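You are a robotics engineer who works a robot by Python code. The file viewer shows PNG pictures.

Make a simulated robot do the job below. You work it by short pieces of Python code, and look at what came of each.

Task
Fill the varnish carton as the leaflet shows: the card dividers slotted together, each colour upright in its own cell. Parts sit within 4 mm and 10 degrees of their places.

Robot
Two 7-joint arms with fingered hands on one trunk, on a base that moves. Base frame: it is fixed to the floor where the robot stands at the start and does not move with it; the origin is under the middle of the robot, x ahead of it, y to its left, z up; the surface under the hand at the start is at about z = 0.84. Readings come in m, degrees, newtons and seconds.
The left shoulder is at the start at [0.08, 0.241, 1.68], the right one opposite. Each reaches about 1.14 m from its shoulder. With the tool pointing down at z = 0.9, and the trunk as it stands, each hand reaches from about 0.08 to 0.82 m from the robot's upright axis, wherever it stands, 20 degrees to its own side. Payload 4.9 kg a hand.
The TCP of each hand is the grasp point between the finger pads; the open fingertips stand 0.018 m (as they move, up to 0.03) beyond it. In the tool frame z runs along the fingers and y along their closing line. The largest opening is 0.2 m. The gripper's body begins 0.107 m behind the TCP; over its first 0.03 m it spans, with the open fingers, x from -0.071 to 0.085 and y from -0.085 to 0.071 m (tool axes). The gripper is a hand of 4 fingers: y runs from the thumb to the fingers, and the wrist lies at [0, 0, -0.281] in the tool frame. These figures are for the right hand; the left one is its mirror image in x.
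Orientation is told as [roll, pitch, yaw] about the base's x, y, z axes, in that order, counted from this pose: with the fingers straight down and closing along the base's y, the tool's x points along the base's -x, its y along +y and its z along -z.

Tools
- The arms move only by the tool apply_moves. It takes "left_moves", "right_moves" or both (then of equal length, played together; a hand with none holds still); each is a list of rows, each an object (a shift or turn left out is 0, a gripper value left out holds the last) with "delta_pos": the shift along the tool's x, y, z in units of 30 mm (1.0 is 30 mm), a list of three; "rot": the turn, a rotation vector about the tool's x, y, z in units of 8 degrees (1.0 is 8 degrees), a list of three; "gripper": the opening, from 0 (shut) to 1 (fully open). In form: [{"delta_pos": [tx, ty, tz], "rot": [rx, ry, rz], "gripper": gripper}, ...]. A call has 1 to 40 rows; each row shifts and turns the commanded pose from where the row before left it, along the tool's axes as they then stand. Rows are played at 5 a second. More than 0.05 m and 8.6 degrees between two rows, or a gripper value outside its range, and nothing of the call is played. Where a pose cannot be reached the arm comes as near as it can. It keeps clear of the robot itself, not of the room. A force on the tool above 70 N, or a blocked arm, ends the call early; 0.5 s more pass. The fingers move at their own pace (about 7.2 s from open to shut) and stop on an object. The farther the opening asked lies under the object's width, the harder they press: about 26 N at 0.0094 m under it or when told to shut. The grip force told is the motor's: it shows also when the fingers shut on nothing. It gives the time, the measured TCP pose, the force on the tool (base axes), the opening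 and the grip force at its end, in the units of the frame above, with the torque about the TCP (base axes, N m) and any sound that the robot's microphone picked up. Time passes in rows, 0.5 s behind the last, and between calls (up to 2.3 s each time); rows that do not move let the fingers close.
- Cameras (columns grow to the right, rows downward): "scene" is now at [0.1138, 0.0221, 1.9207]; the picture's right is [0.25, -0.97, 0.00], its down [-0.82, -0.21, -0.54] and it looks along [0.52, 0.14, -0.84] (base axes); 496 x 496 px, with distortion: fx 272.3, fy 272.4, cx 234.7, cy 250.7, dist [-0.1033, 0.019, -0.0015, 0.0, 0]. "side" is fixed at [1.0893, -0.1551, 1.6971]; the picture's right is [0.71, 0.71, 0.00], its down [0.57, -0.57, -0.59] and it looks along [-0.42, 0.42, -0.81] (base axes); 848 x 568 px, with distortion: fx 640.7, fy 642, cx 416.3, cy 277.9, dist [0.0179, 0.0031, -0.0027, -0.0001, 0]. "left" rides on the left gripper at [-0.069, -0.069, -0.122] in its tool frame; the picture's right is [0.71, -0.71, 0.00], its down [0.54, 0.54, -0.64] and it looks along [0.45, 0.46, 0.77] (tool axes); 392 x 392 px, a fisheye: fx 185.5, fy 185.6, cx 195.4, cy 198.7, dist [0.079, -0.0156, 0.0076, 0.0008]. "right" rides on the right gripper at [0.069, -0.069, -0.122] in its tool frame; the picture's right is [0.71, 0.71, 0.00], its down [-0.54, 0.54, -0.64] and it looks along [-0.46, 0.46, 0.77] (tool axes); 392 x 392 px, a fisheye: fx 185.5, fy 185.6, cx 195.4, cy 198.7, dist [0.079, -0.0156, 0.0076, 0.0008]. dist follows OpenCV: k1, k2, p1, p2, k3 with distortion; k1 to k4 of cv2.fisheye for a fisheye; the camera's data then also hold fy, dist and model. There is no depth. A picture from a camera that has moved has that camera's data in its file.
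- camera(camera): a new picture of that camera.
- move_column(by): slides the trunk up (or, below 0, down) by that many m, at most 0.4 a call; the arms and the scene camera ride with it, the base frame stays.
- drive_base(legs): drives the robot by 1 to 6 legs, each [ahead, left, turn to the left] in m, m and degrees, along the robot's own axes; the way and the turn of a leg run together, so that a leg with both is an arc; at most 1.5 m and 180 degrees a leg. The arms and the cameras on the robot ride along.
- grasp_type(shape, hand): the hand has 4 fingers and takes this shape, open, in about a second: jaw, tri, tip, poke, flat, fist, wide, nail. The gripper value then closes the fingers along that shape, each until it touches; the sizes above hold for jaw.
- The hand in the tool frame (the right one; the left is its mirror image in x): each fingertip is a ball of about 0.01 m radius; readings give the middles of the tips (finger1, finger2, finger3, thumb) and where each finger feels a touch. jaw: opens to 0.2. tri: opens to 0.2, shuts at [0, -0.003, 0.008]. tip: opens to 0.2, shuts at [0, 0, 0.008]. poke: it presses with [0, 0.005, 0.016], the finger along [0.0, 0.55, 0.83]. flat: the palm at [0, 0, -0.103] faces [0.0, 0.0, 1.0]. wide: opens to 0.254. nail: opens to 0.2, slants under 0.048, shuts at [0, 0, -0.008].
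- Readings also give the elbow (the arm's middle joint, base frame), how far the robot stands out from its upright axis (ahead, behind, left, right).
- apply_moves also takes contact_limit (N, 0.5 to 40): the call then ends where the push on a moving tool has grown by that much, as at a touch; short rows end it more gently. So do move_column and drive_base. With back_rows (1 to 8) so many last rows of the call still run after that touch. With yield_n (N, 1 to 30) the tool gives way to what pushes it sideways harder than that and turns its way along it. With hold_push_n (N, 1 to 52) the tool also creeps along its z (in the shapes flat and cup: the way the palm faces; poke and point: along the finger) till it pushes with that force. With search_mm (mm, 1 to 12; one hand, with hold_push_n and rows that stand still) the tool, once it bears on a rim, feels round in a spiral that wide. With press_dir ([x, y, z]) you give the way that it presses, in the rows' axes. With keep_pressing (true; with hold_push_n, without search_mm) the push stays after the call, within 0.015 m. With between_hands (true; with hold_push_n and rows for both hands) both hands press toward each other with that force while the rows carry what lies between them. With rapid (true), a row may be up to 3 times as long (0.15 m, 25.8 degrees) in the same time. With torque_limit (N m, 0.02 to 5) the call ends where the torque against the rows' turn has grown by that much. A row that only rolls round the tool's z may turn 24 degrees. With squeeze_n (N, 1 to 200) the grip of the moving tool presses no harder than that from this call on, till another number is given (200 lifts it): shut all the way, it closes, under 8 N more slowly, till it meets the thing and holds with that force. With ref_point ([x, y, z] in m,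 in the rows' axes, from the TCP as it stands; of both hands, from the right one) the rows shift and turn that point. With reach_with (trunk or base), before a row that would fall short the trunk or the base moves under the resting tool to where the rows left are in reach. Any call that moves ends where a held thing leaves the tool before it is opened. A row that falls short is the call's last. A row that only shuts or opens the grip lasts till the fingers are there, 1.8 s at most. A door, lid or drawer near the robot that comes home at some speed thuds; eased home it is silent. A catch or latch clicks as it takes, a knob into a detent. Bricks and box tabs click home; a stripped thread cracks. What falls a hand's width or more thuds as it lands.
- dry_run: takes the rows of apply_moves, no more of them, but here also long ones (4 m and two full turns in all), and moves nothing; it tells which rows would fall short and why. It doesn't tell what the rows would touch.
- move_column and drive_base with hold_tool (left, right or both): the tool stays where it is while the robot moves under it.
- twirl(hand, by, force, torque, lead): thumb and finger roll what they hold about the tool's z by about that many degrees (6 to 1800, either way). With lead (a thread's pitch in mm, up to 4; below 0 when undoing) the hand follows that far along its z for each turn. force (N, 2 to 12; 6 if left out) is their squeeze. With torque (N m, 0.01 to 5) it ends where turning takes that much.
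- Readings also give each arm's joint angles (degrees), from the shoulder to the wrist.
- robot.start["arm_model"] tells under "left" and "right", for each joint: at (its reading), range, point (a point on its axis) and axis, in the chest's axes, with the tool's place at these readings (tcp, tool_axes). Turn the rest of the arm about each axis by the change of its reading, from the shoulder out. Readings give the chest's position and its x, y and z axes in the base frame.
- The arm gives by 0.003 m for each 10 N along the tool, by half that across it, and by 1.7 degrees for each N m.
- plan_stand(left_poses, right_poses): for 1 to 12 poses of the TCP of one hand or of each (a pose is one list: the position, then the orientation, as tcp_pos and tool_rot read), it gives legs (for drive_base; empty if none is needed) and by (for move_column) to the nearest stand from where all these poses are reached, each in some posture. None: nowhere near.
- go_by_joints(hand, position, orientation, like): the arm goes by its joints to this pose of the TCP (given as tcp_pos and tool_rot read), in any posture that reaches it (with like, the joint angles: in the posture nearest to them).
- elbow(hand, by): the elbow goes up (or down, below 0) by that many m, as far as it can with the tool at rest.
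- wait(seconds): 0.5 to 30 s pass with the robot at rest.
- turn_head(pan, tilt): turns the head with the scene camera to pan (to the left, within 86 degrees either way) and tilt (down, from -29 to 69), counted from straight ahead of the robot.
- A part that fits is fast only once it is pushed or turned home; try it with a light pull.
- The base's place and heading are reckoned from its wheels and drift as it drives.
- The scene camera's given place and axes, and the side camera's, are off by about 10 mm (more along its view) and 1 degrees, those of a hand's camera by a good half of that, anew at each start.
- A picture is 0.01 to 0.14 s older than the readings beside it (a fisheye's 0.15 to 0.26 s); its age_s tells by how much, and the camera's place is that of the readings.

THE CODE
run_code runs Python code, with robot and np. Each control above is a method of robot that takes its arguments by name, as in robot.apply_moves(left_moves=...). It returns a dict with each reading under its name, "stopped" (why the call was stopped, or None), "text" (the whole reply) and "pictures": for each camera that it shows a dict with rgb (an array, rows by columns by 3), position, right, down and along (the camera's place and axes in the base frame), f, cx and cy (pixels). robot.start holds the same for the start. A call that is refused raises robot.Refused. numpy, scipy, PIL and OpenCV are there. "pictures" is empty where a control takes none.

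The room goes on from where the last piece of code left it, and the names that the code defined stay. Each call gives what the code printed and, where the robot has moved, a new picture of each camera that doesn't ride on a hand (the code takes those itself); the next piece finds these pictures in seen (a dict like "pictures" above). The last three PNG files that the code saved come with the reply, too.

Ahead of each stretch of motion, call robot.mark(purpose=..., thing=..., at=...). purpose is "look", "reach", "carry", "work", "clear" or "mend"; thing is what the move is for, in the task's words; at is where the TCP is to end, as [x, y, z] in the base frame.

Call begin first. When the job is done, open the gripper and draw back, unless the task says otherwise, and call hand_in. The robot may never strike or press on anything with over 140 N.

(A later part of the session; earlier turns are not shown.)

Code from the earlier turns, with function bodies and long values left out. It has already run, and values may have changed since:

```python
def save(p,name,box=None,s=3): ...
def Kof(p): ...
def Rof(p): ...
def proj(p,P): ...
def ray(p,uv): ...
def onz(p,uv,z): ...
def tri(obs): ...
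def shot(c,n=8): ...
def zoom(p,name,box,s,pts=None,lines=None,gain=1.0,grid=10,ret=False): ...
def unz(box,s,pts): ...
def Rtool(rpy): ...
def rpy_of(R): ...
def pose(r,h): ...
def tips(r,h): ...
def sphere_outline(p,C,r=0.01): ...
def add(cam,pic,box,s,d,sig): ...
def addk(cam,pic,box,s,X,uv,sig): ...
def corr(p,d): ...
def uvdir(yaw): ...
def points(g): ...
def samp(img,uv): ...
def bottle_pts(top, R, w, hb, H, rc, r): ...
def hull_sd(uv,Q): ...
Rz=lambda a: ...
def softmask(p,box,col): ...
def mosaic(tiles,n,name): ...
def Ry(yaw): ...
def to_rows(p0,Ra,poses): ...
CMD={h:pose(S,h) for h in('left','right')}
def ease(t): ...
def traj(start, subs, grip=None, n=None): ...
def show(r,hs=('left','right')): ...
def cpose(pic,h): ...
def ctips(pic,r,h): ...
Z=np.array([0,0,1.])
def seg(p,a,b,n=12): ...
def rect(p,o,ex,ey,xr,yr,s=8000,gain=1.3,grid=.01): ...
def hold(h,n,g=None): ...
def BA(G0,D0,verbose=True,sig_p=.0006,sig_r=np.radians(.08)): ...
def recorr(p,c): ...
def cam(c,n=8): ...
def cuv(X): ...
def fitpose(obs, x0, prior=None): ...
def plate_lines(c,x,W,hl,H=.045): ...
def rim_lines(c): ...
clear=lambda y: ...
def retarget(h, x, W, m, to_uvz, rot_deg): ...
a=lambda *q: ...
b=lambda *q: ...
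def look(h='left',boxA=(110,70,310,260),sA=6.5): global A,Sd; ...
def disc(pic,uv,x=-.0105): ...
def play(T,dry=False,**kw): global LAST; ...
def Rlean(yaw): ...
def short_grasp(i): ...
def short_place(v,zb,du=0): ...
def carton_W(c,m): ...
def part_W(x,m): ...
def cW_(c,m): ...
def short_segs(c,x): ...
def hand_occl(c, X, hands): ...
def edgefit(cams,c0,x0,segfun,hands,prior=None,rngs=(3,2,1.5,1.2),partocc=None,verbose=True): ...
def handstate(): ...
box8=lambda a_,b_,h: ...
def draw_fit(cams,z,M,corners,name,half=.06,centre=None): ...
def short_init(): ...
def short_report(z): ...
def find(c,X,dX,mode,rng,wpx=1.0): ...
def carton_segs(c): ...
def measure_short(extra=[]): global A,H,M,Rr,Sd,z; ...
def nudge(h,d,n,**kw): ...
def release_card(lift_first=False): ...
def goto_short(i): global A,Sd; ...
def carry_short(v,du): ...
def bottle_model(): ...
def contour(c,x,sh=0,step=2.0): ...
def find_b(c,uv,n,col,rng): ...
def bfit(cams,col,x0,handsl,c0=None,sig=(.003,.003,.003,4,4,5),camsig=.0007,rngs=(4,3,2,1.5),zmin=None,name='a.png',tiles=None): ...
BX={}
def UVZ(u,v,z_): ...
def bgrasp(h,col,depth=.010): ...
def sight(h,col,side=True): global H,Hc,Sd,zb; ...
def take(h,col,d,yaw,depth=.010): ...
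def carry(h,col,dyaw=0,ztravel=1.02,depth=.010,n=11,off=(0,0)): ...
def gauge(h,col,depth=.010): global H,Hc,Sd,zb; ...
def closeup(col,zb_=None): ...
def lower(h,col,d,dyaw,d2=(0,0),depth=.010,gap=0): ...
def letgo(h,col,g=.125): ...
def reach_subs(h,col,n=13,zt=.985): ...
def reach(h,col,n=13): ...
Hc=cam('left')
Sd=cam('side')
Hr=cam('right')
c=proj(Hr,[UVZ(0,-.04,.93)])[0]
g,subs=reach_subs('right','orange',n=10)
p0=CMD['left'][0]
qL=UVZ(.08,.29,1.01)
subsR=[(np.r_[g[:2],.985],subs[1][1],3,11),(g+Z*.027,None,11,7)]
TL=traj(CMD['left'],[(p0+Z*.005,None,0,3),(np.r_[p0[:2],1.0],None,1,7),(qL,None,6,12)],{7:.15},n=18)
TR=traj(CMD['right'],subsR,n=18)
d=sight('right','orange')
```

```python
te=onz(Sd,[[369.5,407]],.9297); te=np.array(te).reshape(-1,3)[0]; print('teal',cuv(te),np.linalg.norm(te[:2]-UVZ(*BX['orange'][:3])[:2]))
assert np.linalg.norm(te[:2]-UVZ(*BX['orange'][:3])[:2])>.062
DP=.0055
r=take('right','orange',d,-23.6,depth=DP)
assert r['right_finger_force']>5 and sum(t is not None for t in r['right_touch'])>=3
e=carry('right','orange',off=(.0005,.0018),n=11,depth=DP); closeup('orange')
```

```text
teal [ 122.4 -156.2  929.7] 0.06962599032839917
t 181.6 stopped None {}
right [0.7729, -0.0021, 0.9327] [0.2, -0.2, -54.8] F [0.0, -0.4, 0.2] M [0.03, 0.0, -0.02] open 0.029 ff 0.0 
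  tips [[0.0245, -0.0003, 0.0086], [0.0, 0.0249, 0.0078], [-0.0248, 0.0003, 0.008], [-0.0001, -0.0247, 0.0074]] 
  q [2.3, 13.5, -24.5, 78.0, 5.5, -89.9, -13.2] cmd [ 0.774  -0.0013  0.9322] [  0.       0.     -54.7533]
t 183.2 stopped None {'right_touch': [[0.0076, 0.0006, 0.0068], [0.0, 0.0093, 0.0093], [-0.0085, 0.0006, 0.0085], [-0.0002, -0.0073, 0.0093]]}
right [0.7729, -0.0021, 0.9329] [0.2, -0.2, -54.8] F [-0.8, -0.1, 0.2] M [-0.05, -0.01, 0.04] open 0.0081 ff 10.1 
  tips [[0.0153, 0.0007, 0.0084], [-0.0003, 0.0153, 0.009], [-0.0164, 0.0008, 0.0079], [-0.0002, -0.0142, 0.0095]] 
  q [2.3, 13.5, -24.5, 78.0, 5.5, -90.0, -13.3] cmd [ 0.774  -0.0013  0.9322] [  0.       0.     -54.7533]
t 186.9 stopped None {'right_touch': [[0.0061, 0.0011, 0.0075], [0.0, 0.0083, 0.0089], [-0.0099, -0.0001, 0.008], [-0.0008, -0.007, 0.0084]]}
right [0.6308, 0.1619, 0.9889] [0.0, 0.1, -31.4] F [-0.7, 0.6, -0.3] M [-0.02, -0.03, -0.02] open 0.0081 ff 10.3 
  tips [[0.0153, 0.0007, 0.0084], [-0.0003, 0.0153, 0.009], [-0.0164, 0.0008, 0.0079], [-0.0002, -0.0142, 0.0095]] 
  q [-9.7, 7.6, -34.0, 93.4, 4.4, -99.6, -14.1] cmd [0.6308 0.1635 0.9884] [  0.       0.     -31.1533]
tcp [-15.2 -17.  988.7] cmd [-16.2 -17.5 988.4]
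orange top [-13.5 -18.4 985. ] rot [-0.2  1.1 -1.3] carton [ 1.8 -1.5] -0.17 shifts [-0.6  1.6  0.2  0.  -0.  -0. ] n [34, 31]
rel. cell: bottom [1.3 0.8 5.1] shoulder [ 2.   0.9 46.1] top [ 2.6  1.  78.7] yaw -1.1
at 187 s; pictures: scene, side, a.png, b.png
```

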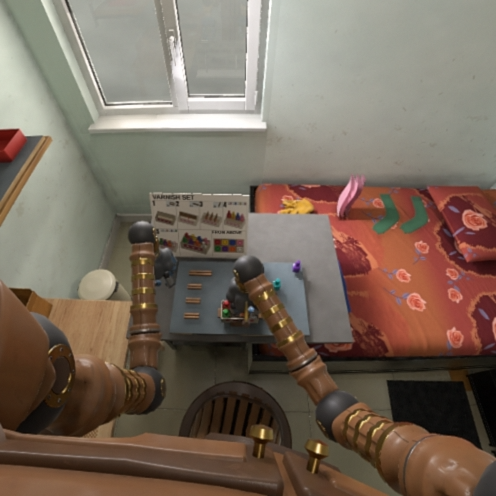

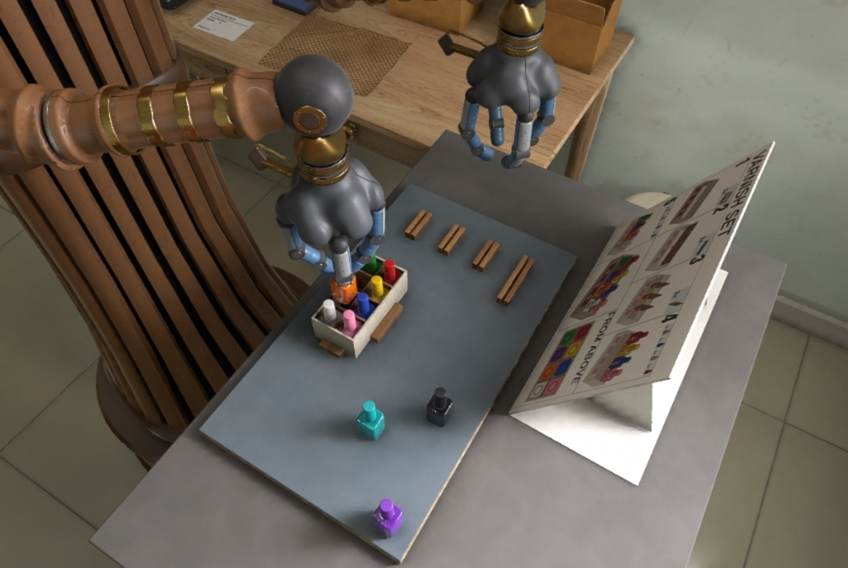

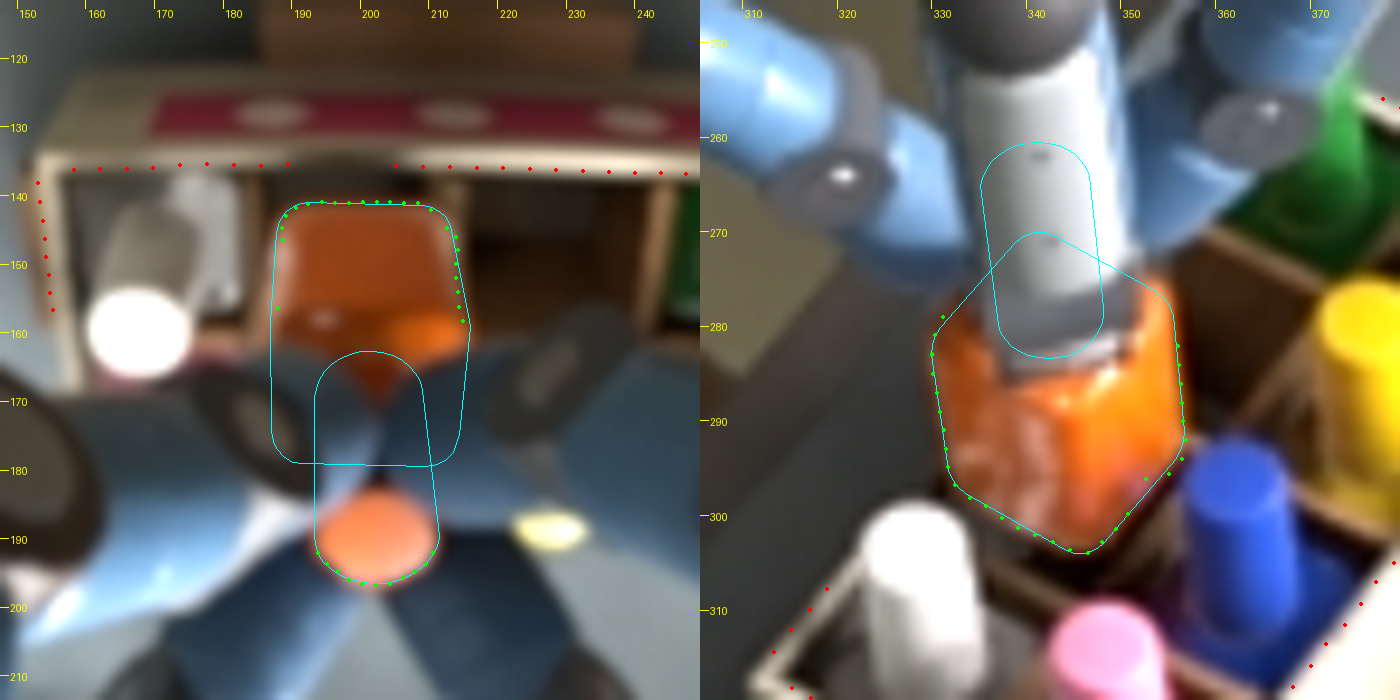

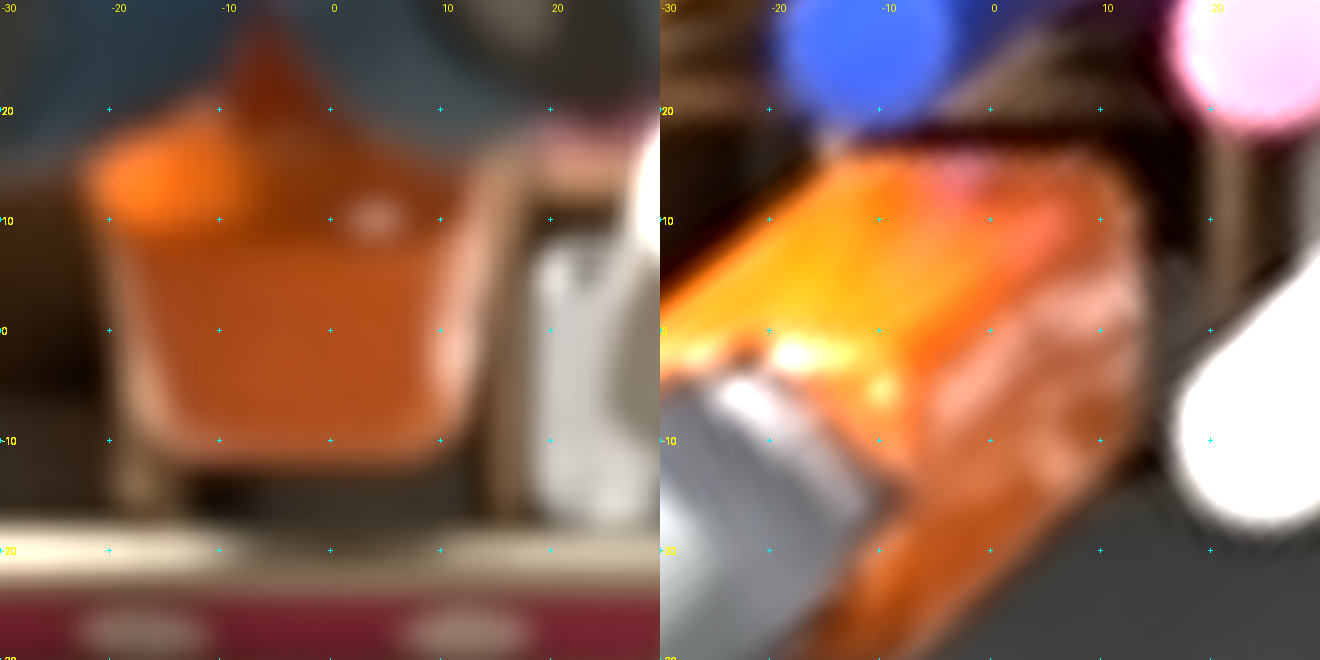

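```python
r=lower('right','orange',(-1.3,-.9),.3,(-.8,0),depth=DP,gap=.002)
```

```text
t 190.2 stopped None {'right_touch': [[0.0071, 0.0002, 0.0085], [-0.0001, 0.0091, 0.0093], [-0.0078, -0.0004, 0.0085], [0.0004, -0.0068, 0.0094]]}
right [0.6265, 0.1612, 0.9387] [0.1, -0.2, -30.9] F [0.2, 0.0, 0.5] M [0.02, -0.03, 0.01] open 0.0076 ff 9.8 
  tips [[0.0153, 0.0003, 0.0077], [-0.0003, 0.0153, 0.009], [-0.0159, -0.0001, 0.0078], [-0.0002, -0.0142, 0.0095]] 
  q [-9.8, 6.8, -34.1, 87.2, 3.6, -92.5, -15.0] cmd [0.629  0.1621 0.9372] [  0.       0.     -30.8533]
left to go mm 0.0
at 190 s; pictures: scene, side, c.png
```

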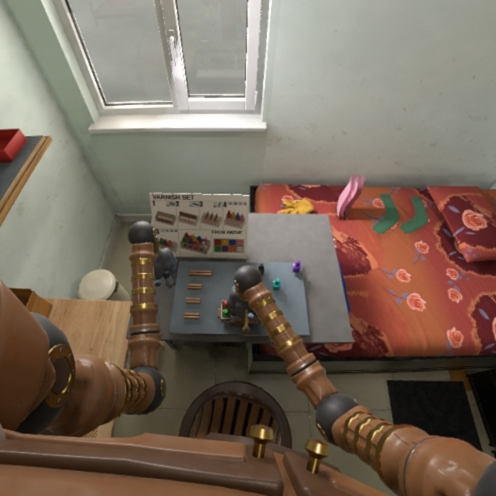

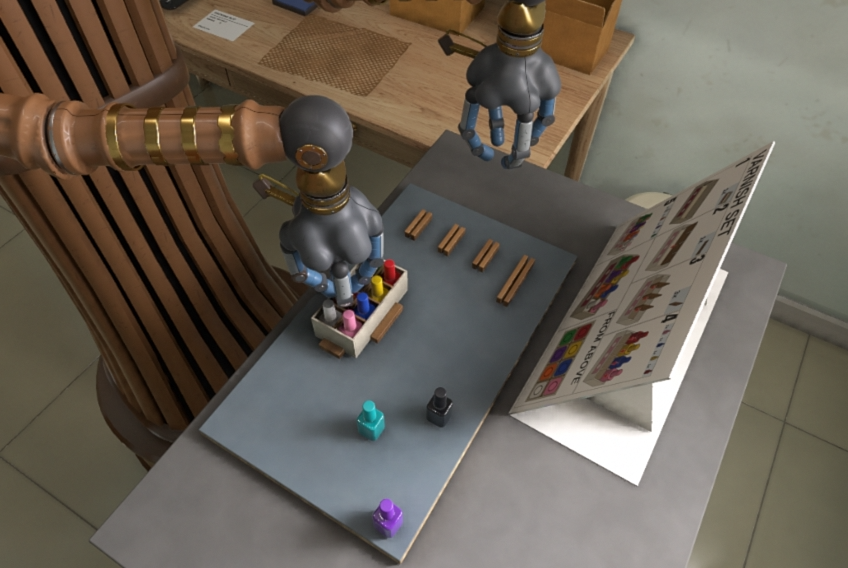

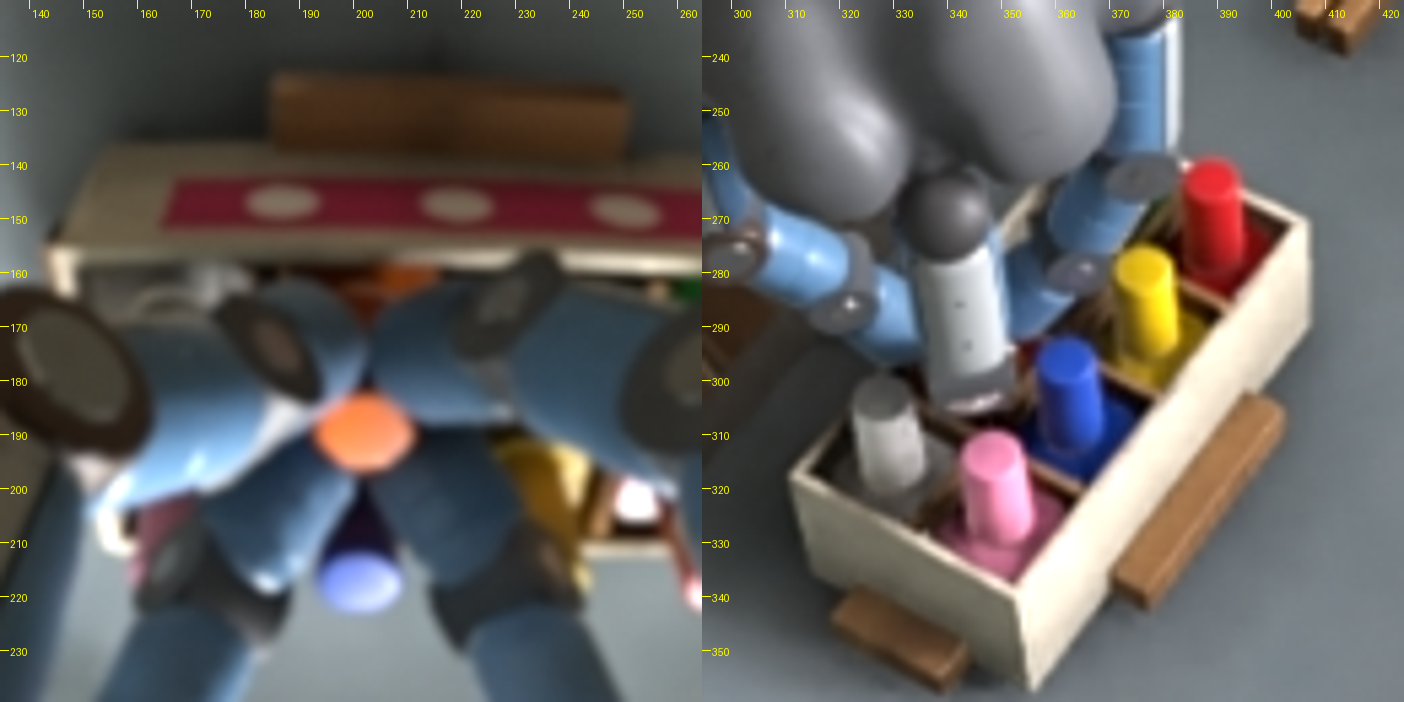

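```python
letgo('right','orange',g=.11)
reach('right','purple',n=13); d=sight('right','purple')
zoom(Sd,'c.png',(290,220,470,400),5,gain=1.2)
```

```text
t 191.4 stopped None {}
right [0.6267, 0.1616, 0.9385] [0.1, -0.2, -30.9] F [-0.6, -0.9, 0.9] M [0.0, 0.01, -0.02] open 0.0229 ff 0.2 
  tips [[0.0216, -0.0001, 0.0077], [0.0009, 0.0227, 0.0084], [-0.0215, 0.0, 0.0084], [0.0004, -0.021, 0.008]] 
  q [-9.8, 6.9, -34.1, 87.1, 3.7, -92.4, -14.9] cmd [0.629  0.1621 0.9372] [  0.       0.     -30.8533]
t 195.3 stopped None {}
right [0.903, -0.0103, 0.9558] [0.1, 0.0, -35.7] F [-0.6, 0.2, 0.5] M [0.03, -0.01, -0.03] open 0.0293 ff 0.1 
  tips [[0.0241, 0.0, 0.0082], [-0.0002, 0.0252, 0.0078], [-0.0237, -0.0003, 0.008], [-0.0005, -0.0235, 0.0081]] 
  q [-0.3, 32.8, -25.2, 53.2, 13.4, -83.3, -33.8] cmd [ 0.9045 -0.0088  0.9547] [  0.       0.     -35.4533]
purple top [ 208.1 -246.8  929.7] rot [-0.  -0.  -4.4] carton [0. 0.] 0.0 shifts [-0.  0. -0.] n [31]
tcp [ 208.3 -249.1  955.1] [ 206.5 -251.4  955.8] cmd [ 208.4 -250.2  954.7] 
cap - tcp [ -0.2   2.3 -25.4] [ -0.2   2.3 -25.4]
at 195 s; pictures: scene, side, b.png, a.png, c.png
```

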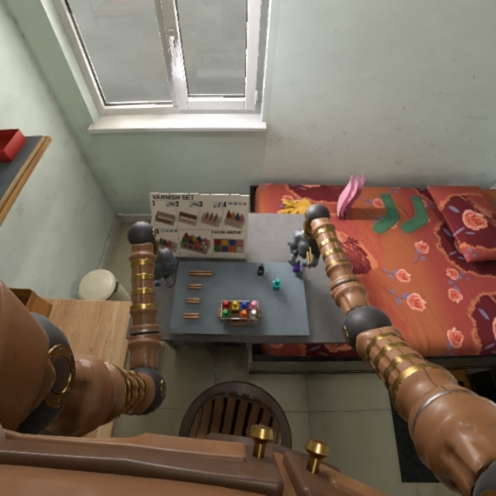

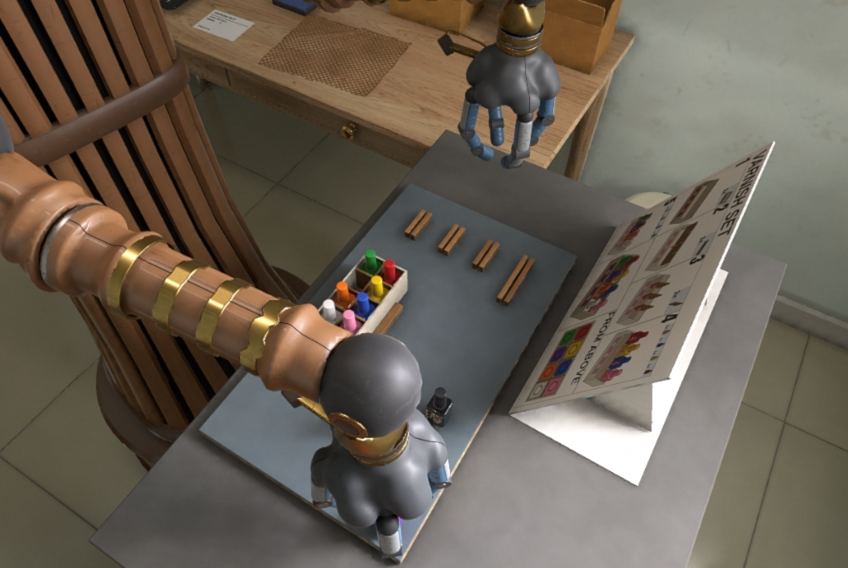

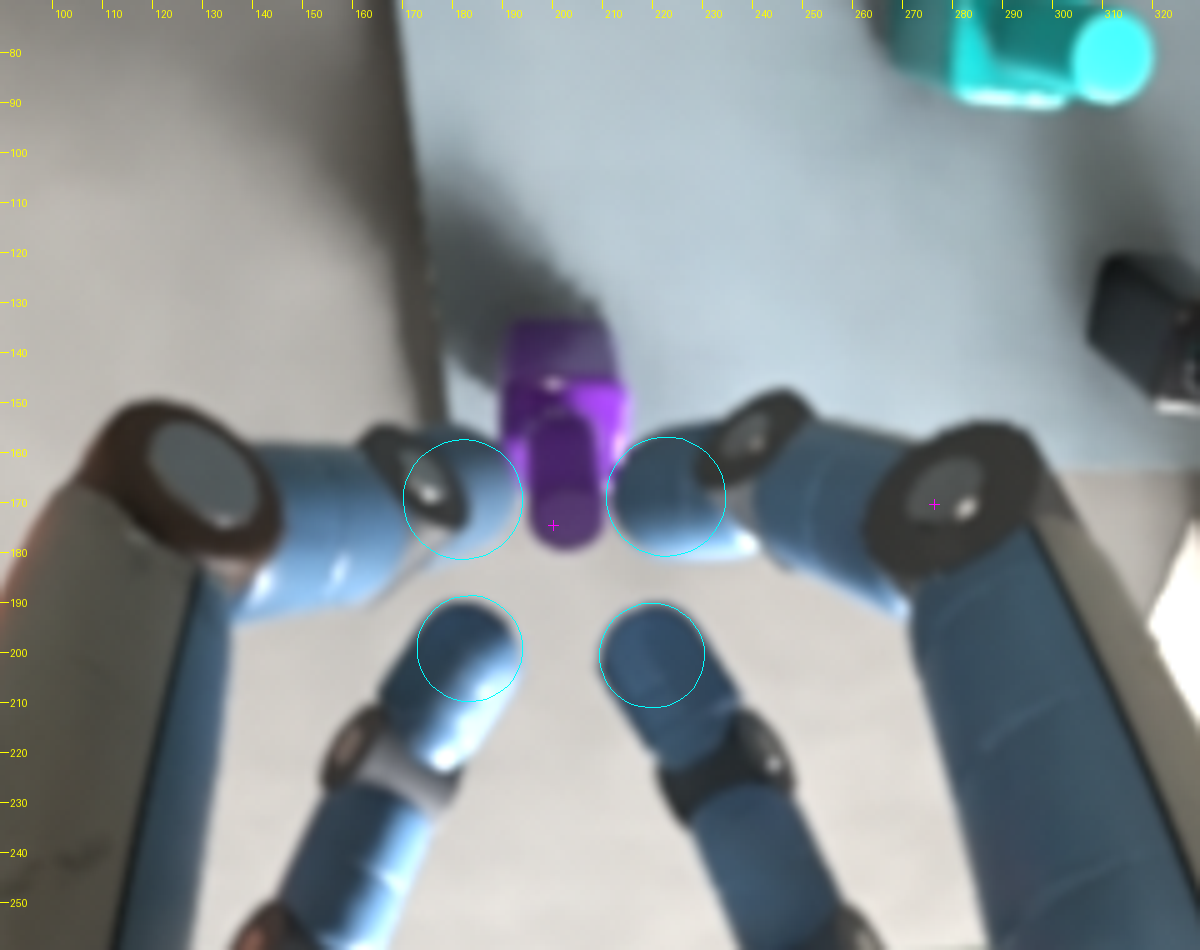

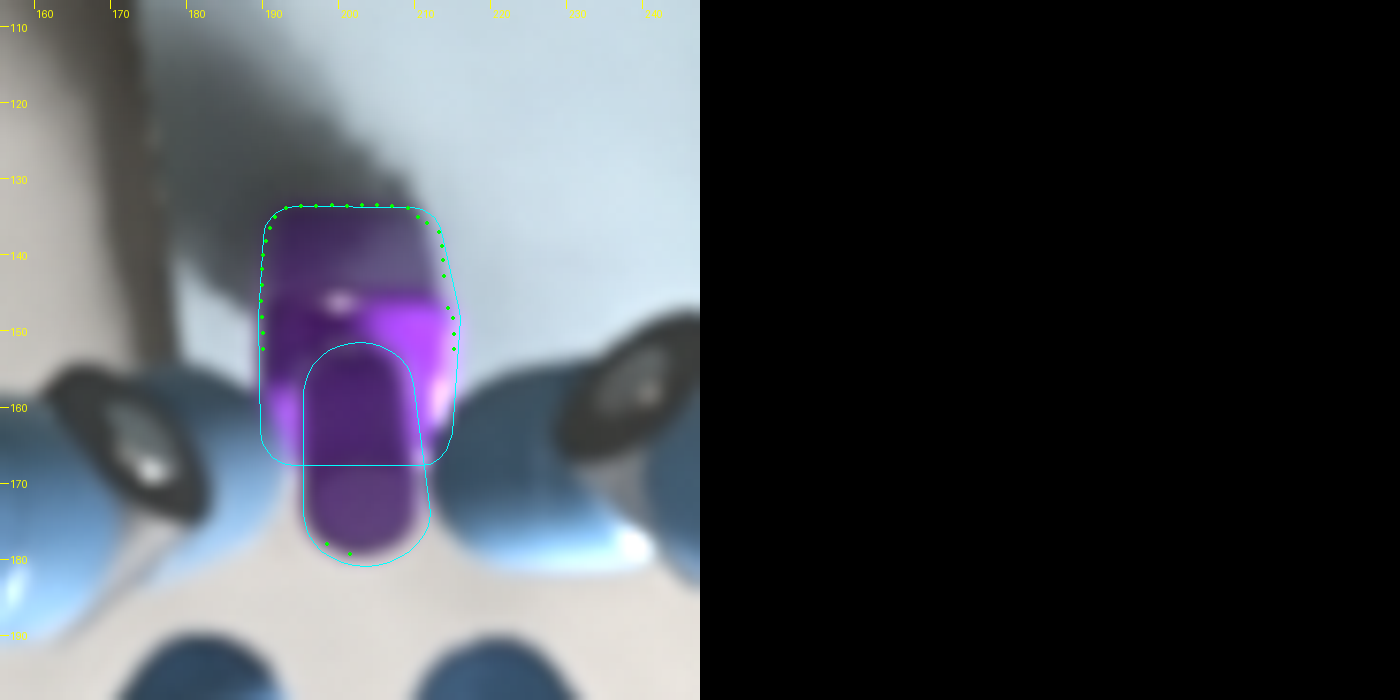

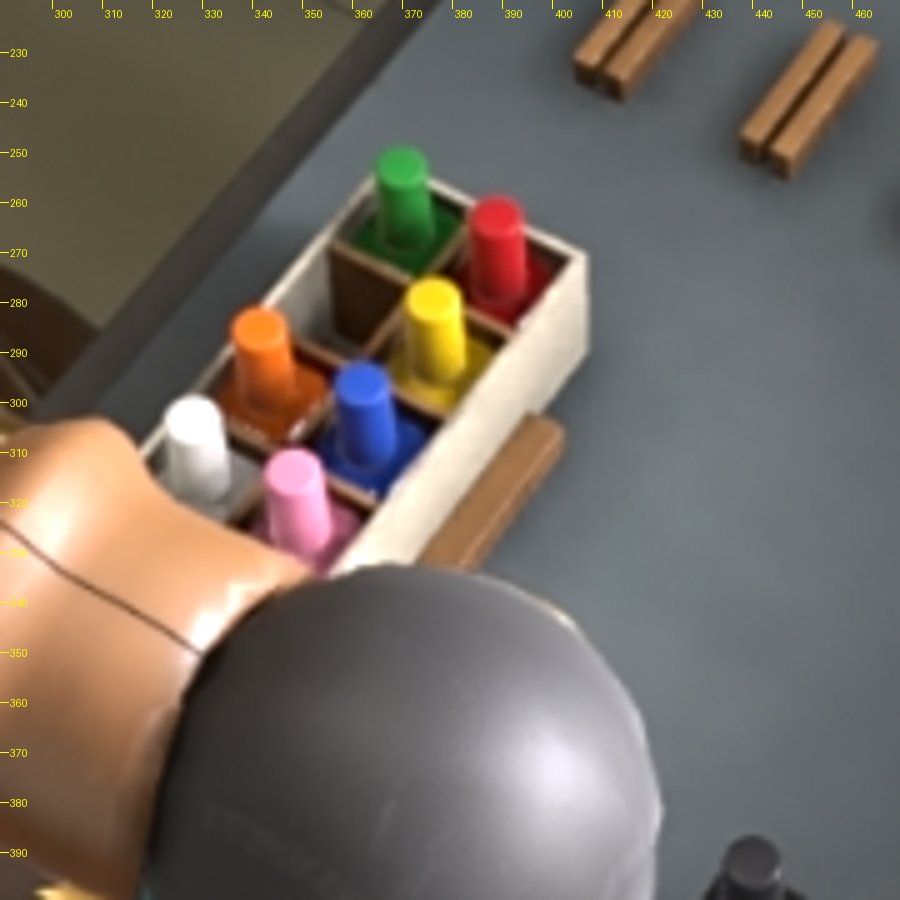

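```python
DP=.006
r=take('right','purple',np.array([-.0003,.002,0]),-4.3,depth=DP)
assert r['right_finger_force']>5 and sum(t is not None for t in r['right_touch'])>=3
e=carry('right','purple',off=(0,.0013),n=13,depth=DP,ztravel=1.025); closeup('purple')
```

```text
t 196.8 stopped None {}
right [0.9011, -0.0083, 0.933] [0.1, -0.1, -35.7] F [-0.2, -0.1, -0.9] M [-0.01, -0.03, -0.02] open 0.0293 ff 0.0 
  tips [[0.0241, 0.0, 0.0082], [-0.0002, 0.0252, 0.0078], [-0.0237, -0.0003, 0.008], [-0.0005, -0.0235, 0.0081]] 
  q [-1.4, 33.6, -25.1, 48.4, 13.7, -79.4, -34.0] cmd [ 0.9038 -0.0069  0.9317] [  0.       0.     -35.4533]
t 198.3 stopped None {'right_touch': [[0.0084, 0.0002, 0.008], [0.0003, 0.0088, 0.0085], [-0.0079, 0.0002, 0.008], [0.0006, -0.0073, 0.008]]}
right [0.9016, -0.008, 0.933] [0.1, -0.1, -35.7] F [-0.2, 0.2, -0.5] M [0.03, 0.02, -0.01] open 0.0114 ff 7.1 
  tips [[0.0152, 0.0001, 0.0077], [-0.0006, 0.0157, 0.008], [-0.0159, -0.0003, 0.0082], [-0.0004, -0.0143, 0.0085]] 
  q [-1.4, 33.6, -25.1, 48.4, 13.7, -79.4, -34.0] cmd [ 0.9038 -0.0069  0.9317] [  0.       0.     -35.4533]
t 202.3 stopped None {'right_touch': [[0.008, -0.0001, 0.008], [-0.0009, 0.0091, 0.0077], [-0.0078, -0.0005, 0.0073], [0.0001, -0.007, 0.0074]]}
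right [0.6201, 0.1971, 0.9874] [0.1, -0.1, -31.4] F [0.9, 0.4, -1.6] M [0.0, -0.01, -0.01] open 0.0109 ff 9.9 
  tips [[0.0152, 0.0001, 0.0077], [-0.0006, 0.0157, 0.008], [-0.0153, -0.0001, 0.0085], [-0.0004, -0.0143, 0.0085]] 
  q [-14.2, 9.8, -34.2, 90.9, 5.4, -98.7, -9.5] cmd [0.6218 0.1976 0.9879] [  0.       0.     -31.1533]
tcp [-16.5  17.7 986.2] cmd [-16.7  17.8 987.9]
purple top [-14.9  16.7 984.9] rot [1.1 1.1 1.7] carton [ 1.7 -1.3] -0.22 shifts [-0.6  0.9 -0.8  0.  -0.  -0. ] n [28, 24]
rel. cell: bottom [-0.2  1.6  5.1] shoulder [ 0.6  0.8 46. ] top [ 1.2  0.1 78.6] yaw 1.9
at 202 s; pictures: scene, side, a.png, b.png
```

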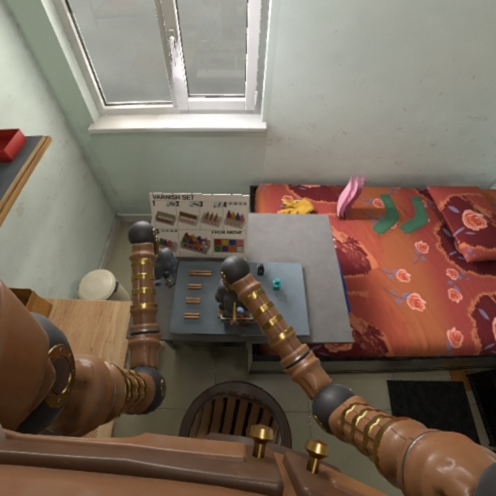

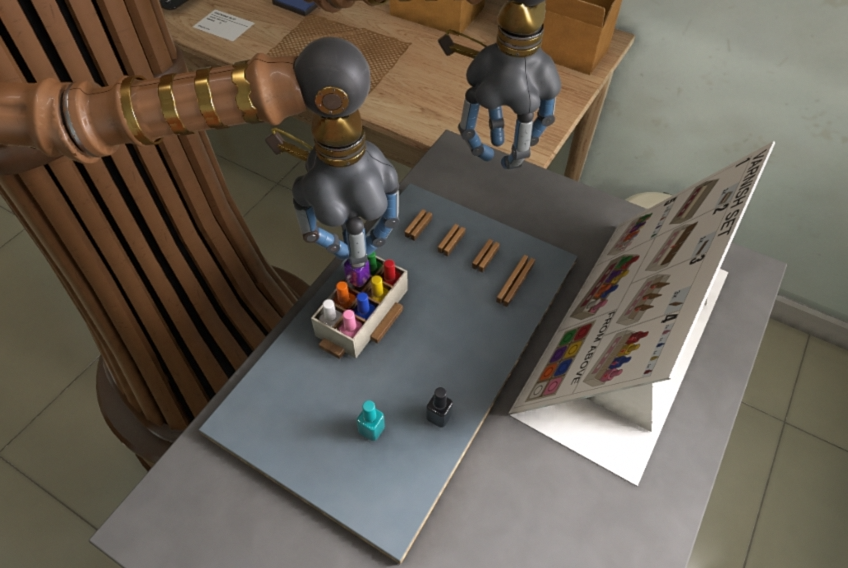

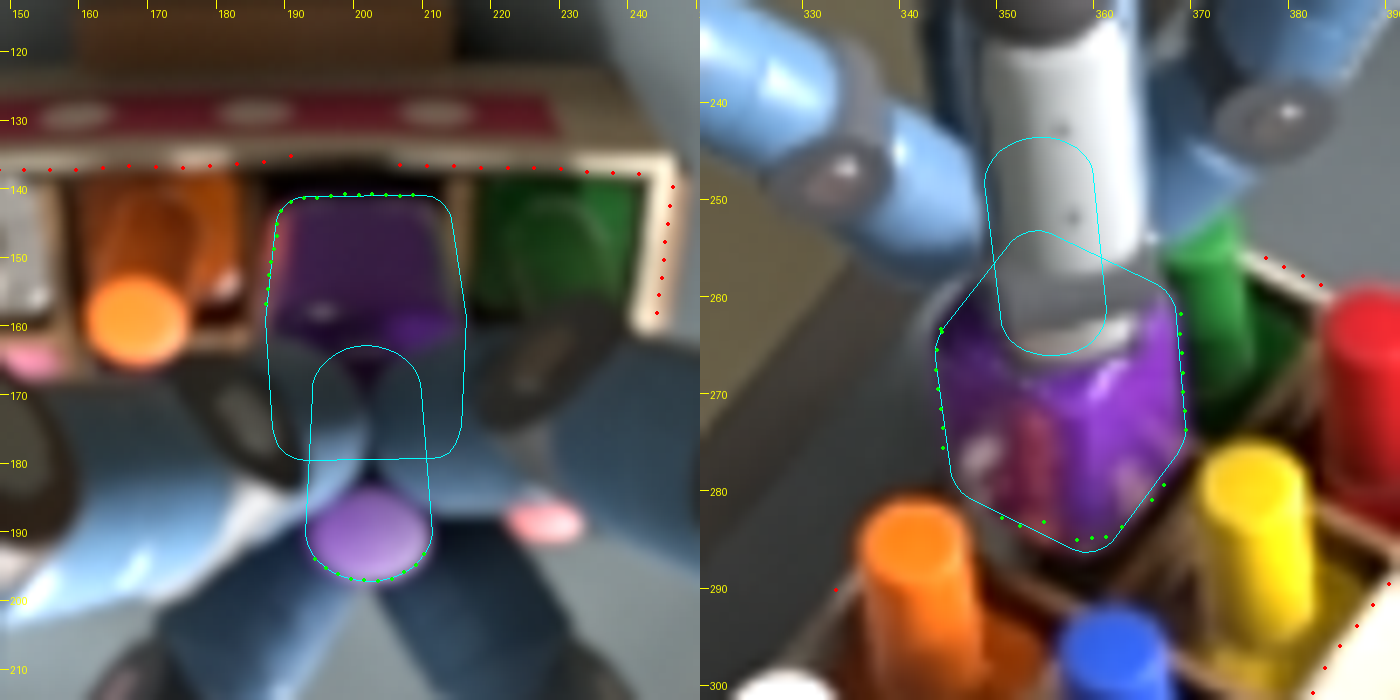

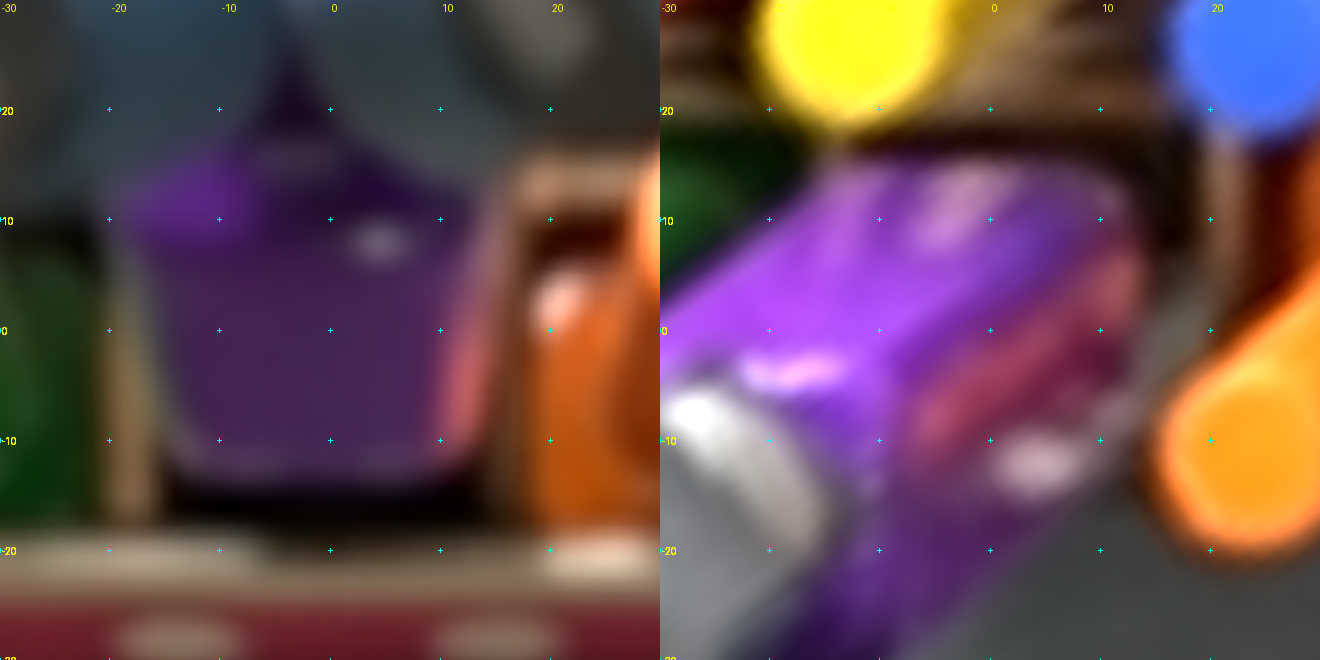

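```python
r=lower('right','purple',(-.5,-.8),0,(-.8,0),depth=DP,gap=.0025)
```

```text
t 205.6 stopped None {'right_touch': [[0.008, 0.0007, 0.0081], [0.0001, 0.0096, 0.0078], [-0.0082, 0.0007, 0.0082], [0.0008, -0.0068, 0.0082]]}
right [0.6179, 0.1947, 0.9378] [0.2, -0.1, -31.4] F [-0.6, 1.0, 0.0] M [0.0, 0.03, -0.01] open 0.0113 ff 9.9 
  tips [[0.0152, 0.0001, 0.0077], [-0.0006, 0.0157, 0.008], [-0.0153, -0.0001, 0.0085], [-0.0004, -0.0143, 0.0085]] 
  q [-14.5, 9.4, -34.1, 84.4, 5.1, -91.8, -9.9] cmd [0.6208 0.1965 0.9372] [  0.       0.     -31.1533]
left to go mm 0.0
at 206 s; pictures: scene, side, c.png
```

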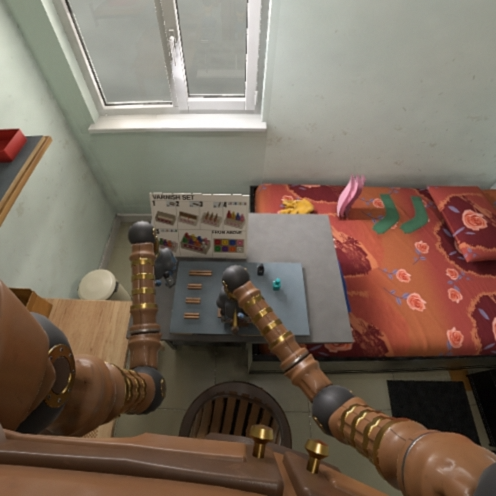

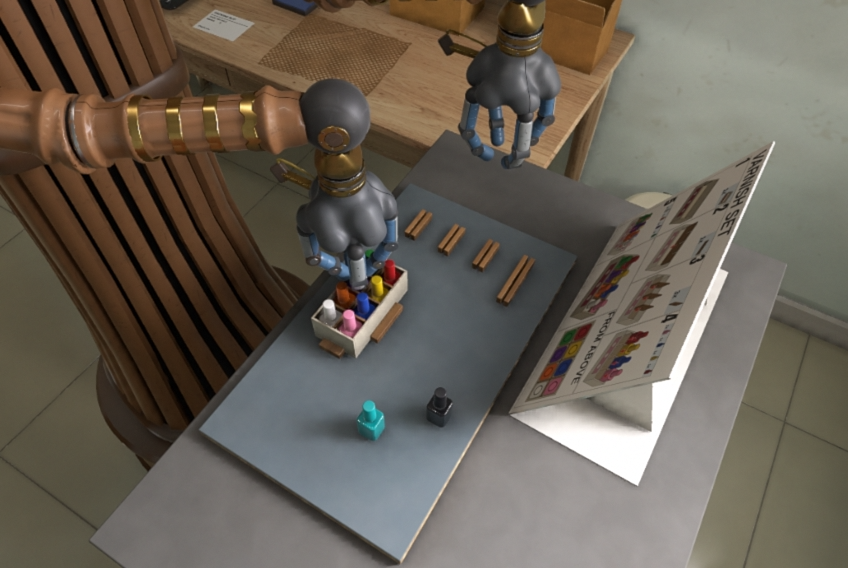

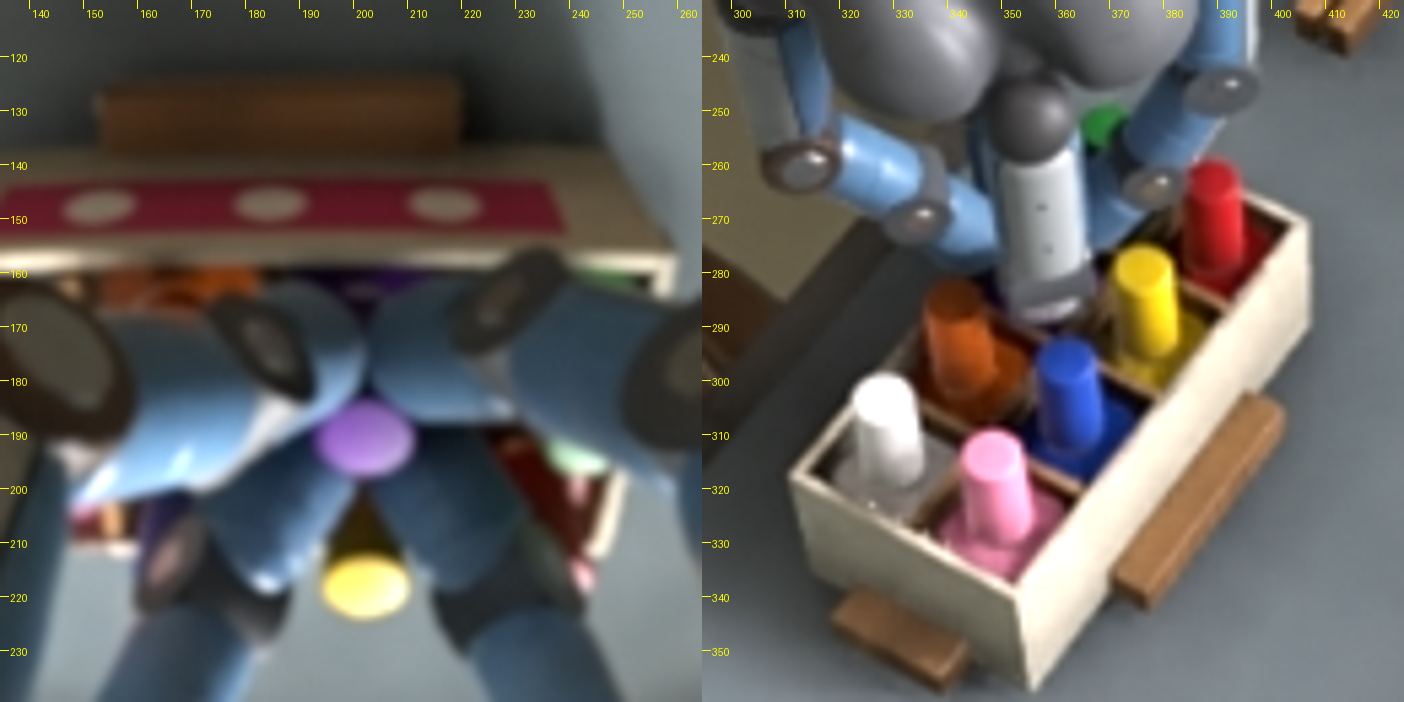

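```python
letgo('right','purple',g=.11)
p0=CMD['right'][0]; q1=UVZ(0.0,-.015,1.04); q2=UVZ(.045,-.29,1.04)
robot.mark(purpose='clear',thing='varnish carton',at=q2.tolist())
r=play({'right':traj(CMD['right'],[(np.r_[p0[:2],1.04],None,0,9),(q1,None,4,5)],{4:.45})})
Hc=cam('right'); HT=Hc
r=play({'right':traj(CMD['right'],[(q2,None,0,11)])})
Sd=cam('side'); Sc=cam('scene'); Hl=cam('left'); Hr=cam('right')
zoom(HT,'a.png',(120,80,300,210),7,gain=1.3)
zoom(Sd,'b.png',(290,230,430,370),7,gain=1.2)
zoom(Sc,'c.png',(140,185,300,345),7,gain=1.1)
```

```text
t 206.8 stopped None {}
right [0.6193, 0.1961, 0.9365] [0.2, -0.1, -31.4] F [-0.5, -0.5, -0.1] M [-0.04, 0.0, -0.02] open 0.0222 ff 0.1 
  tips [[0.0189, 0.0007, 0.0081], [0.0, 0.0198, 0.0076], [-0.0201, -0.0005, 0.0081], [0.0002, -0.02, 0.008]] 
  q [-14.6, 9.4, -34.2, 84.2, 5.1, -91.7, -9.8] cmd [0.6208 0.1965 0.9372] [  0.       0.     -31.1533]
t 209.0 stopped None {}
right [0.6432, 0.1681, 1.0403] [0.2, -0.1, -31.4] F [-0.1, -0.5, 0.2] M [-0.04, 0.02, -0.01] open 0.091 ff 0.1 
  tips [[0.0544, -0.0001, 0.0084], [-0.0001, 0.0534, 0.0077], [-0.0543, -0.0006, 0.0079], [0.0003, -0.0553, 0.0081]] 
  q [-11.7, 10.3, -32.0, 97.5, 5.6, -105.8, -13.6] cmd [0.6459 0.1698 1.04  ] [  0.       0.     -31.1533]
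t 211.7 stopped None {}
right [0.7542, -0.0888, 1.0402] [0.1, -0.1, -31.2] F [0.2, 0.4, 0.4] M [-0.03, 0.01, -0.02] open 0.0914 ff 0.0 
  tips [[0.0544, -0.0001, 0.0084], [-0.0001, 0.0534, 0.0077], [-0.0543, -0.0006, 0.0079], [0.0003, -0.0553, 0.0081]] 
  q [8.3, 8.7, -18.8, 98.4, 2.8, -106.3, -47.4] cmd [ 0.7554 -0.0865  1.04  ] [  0.       0.     -31.1533]
at 212 s; pictures: scene, side, a.png, b.png, c.png
```

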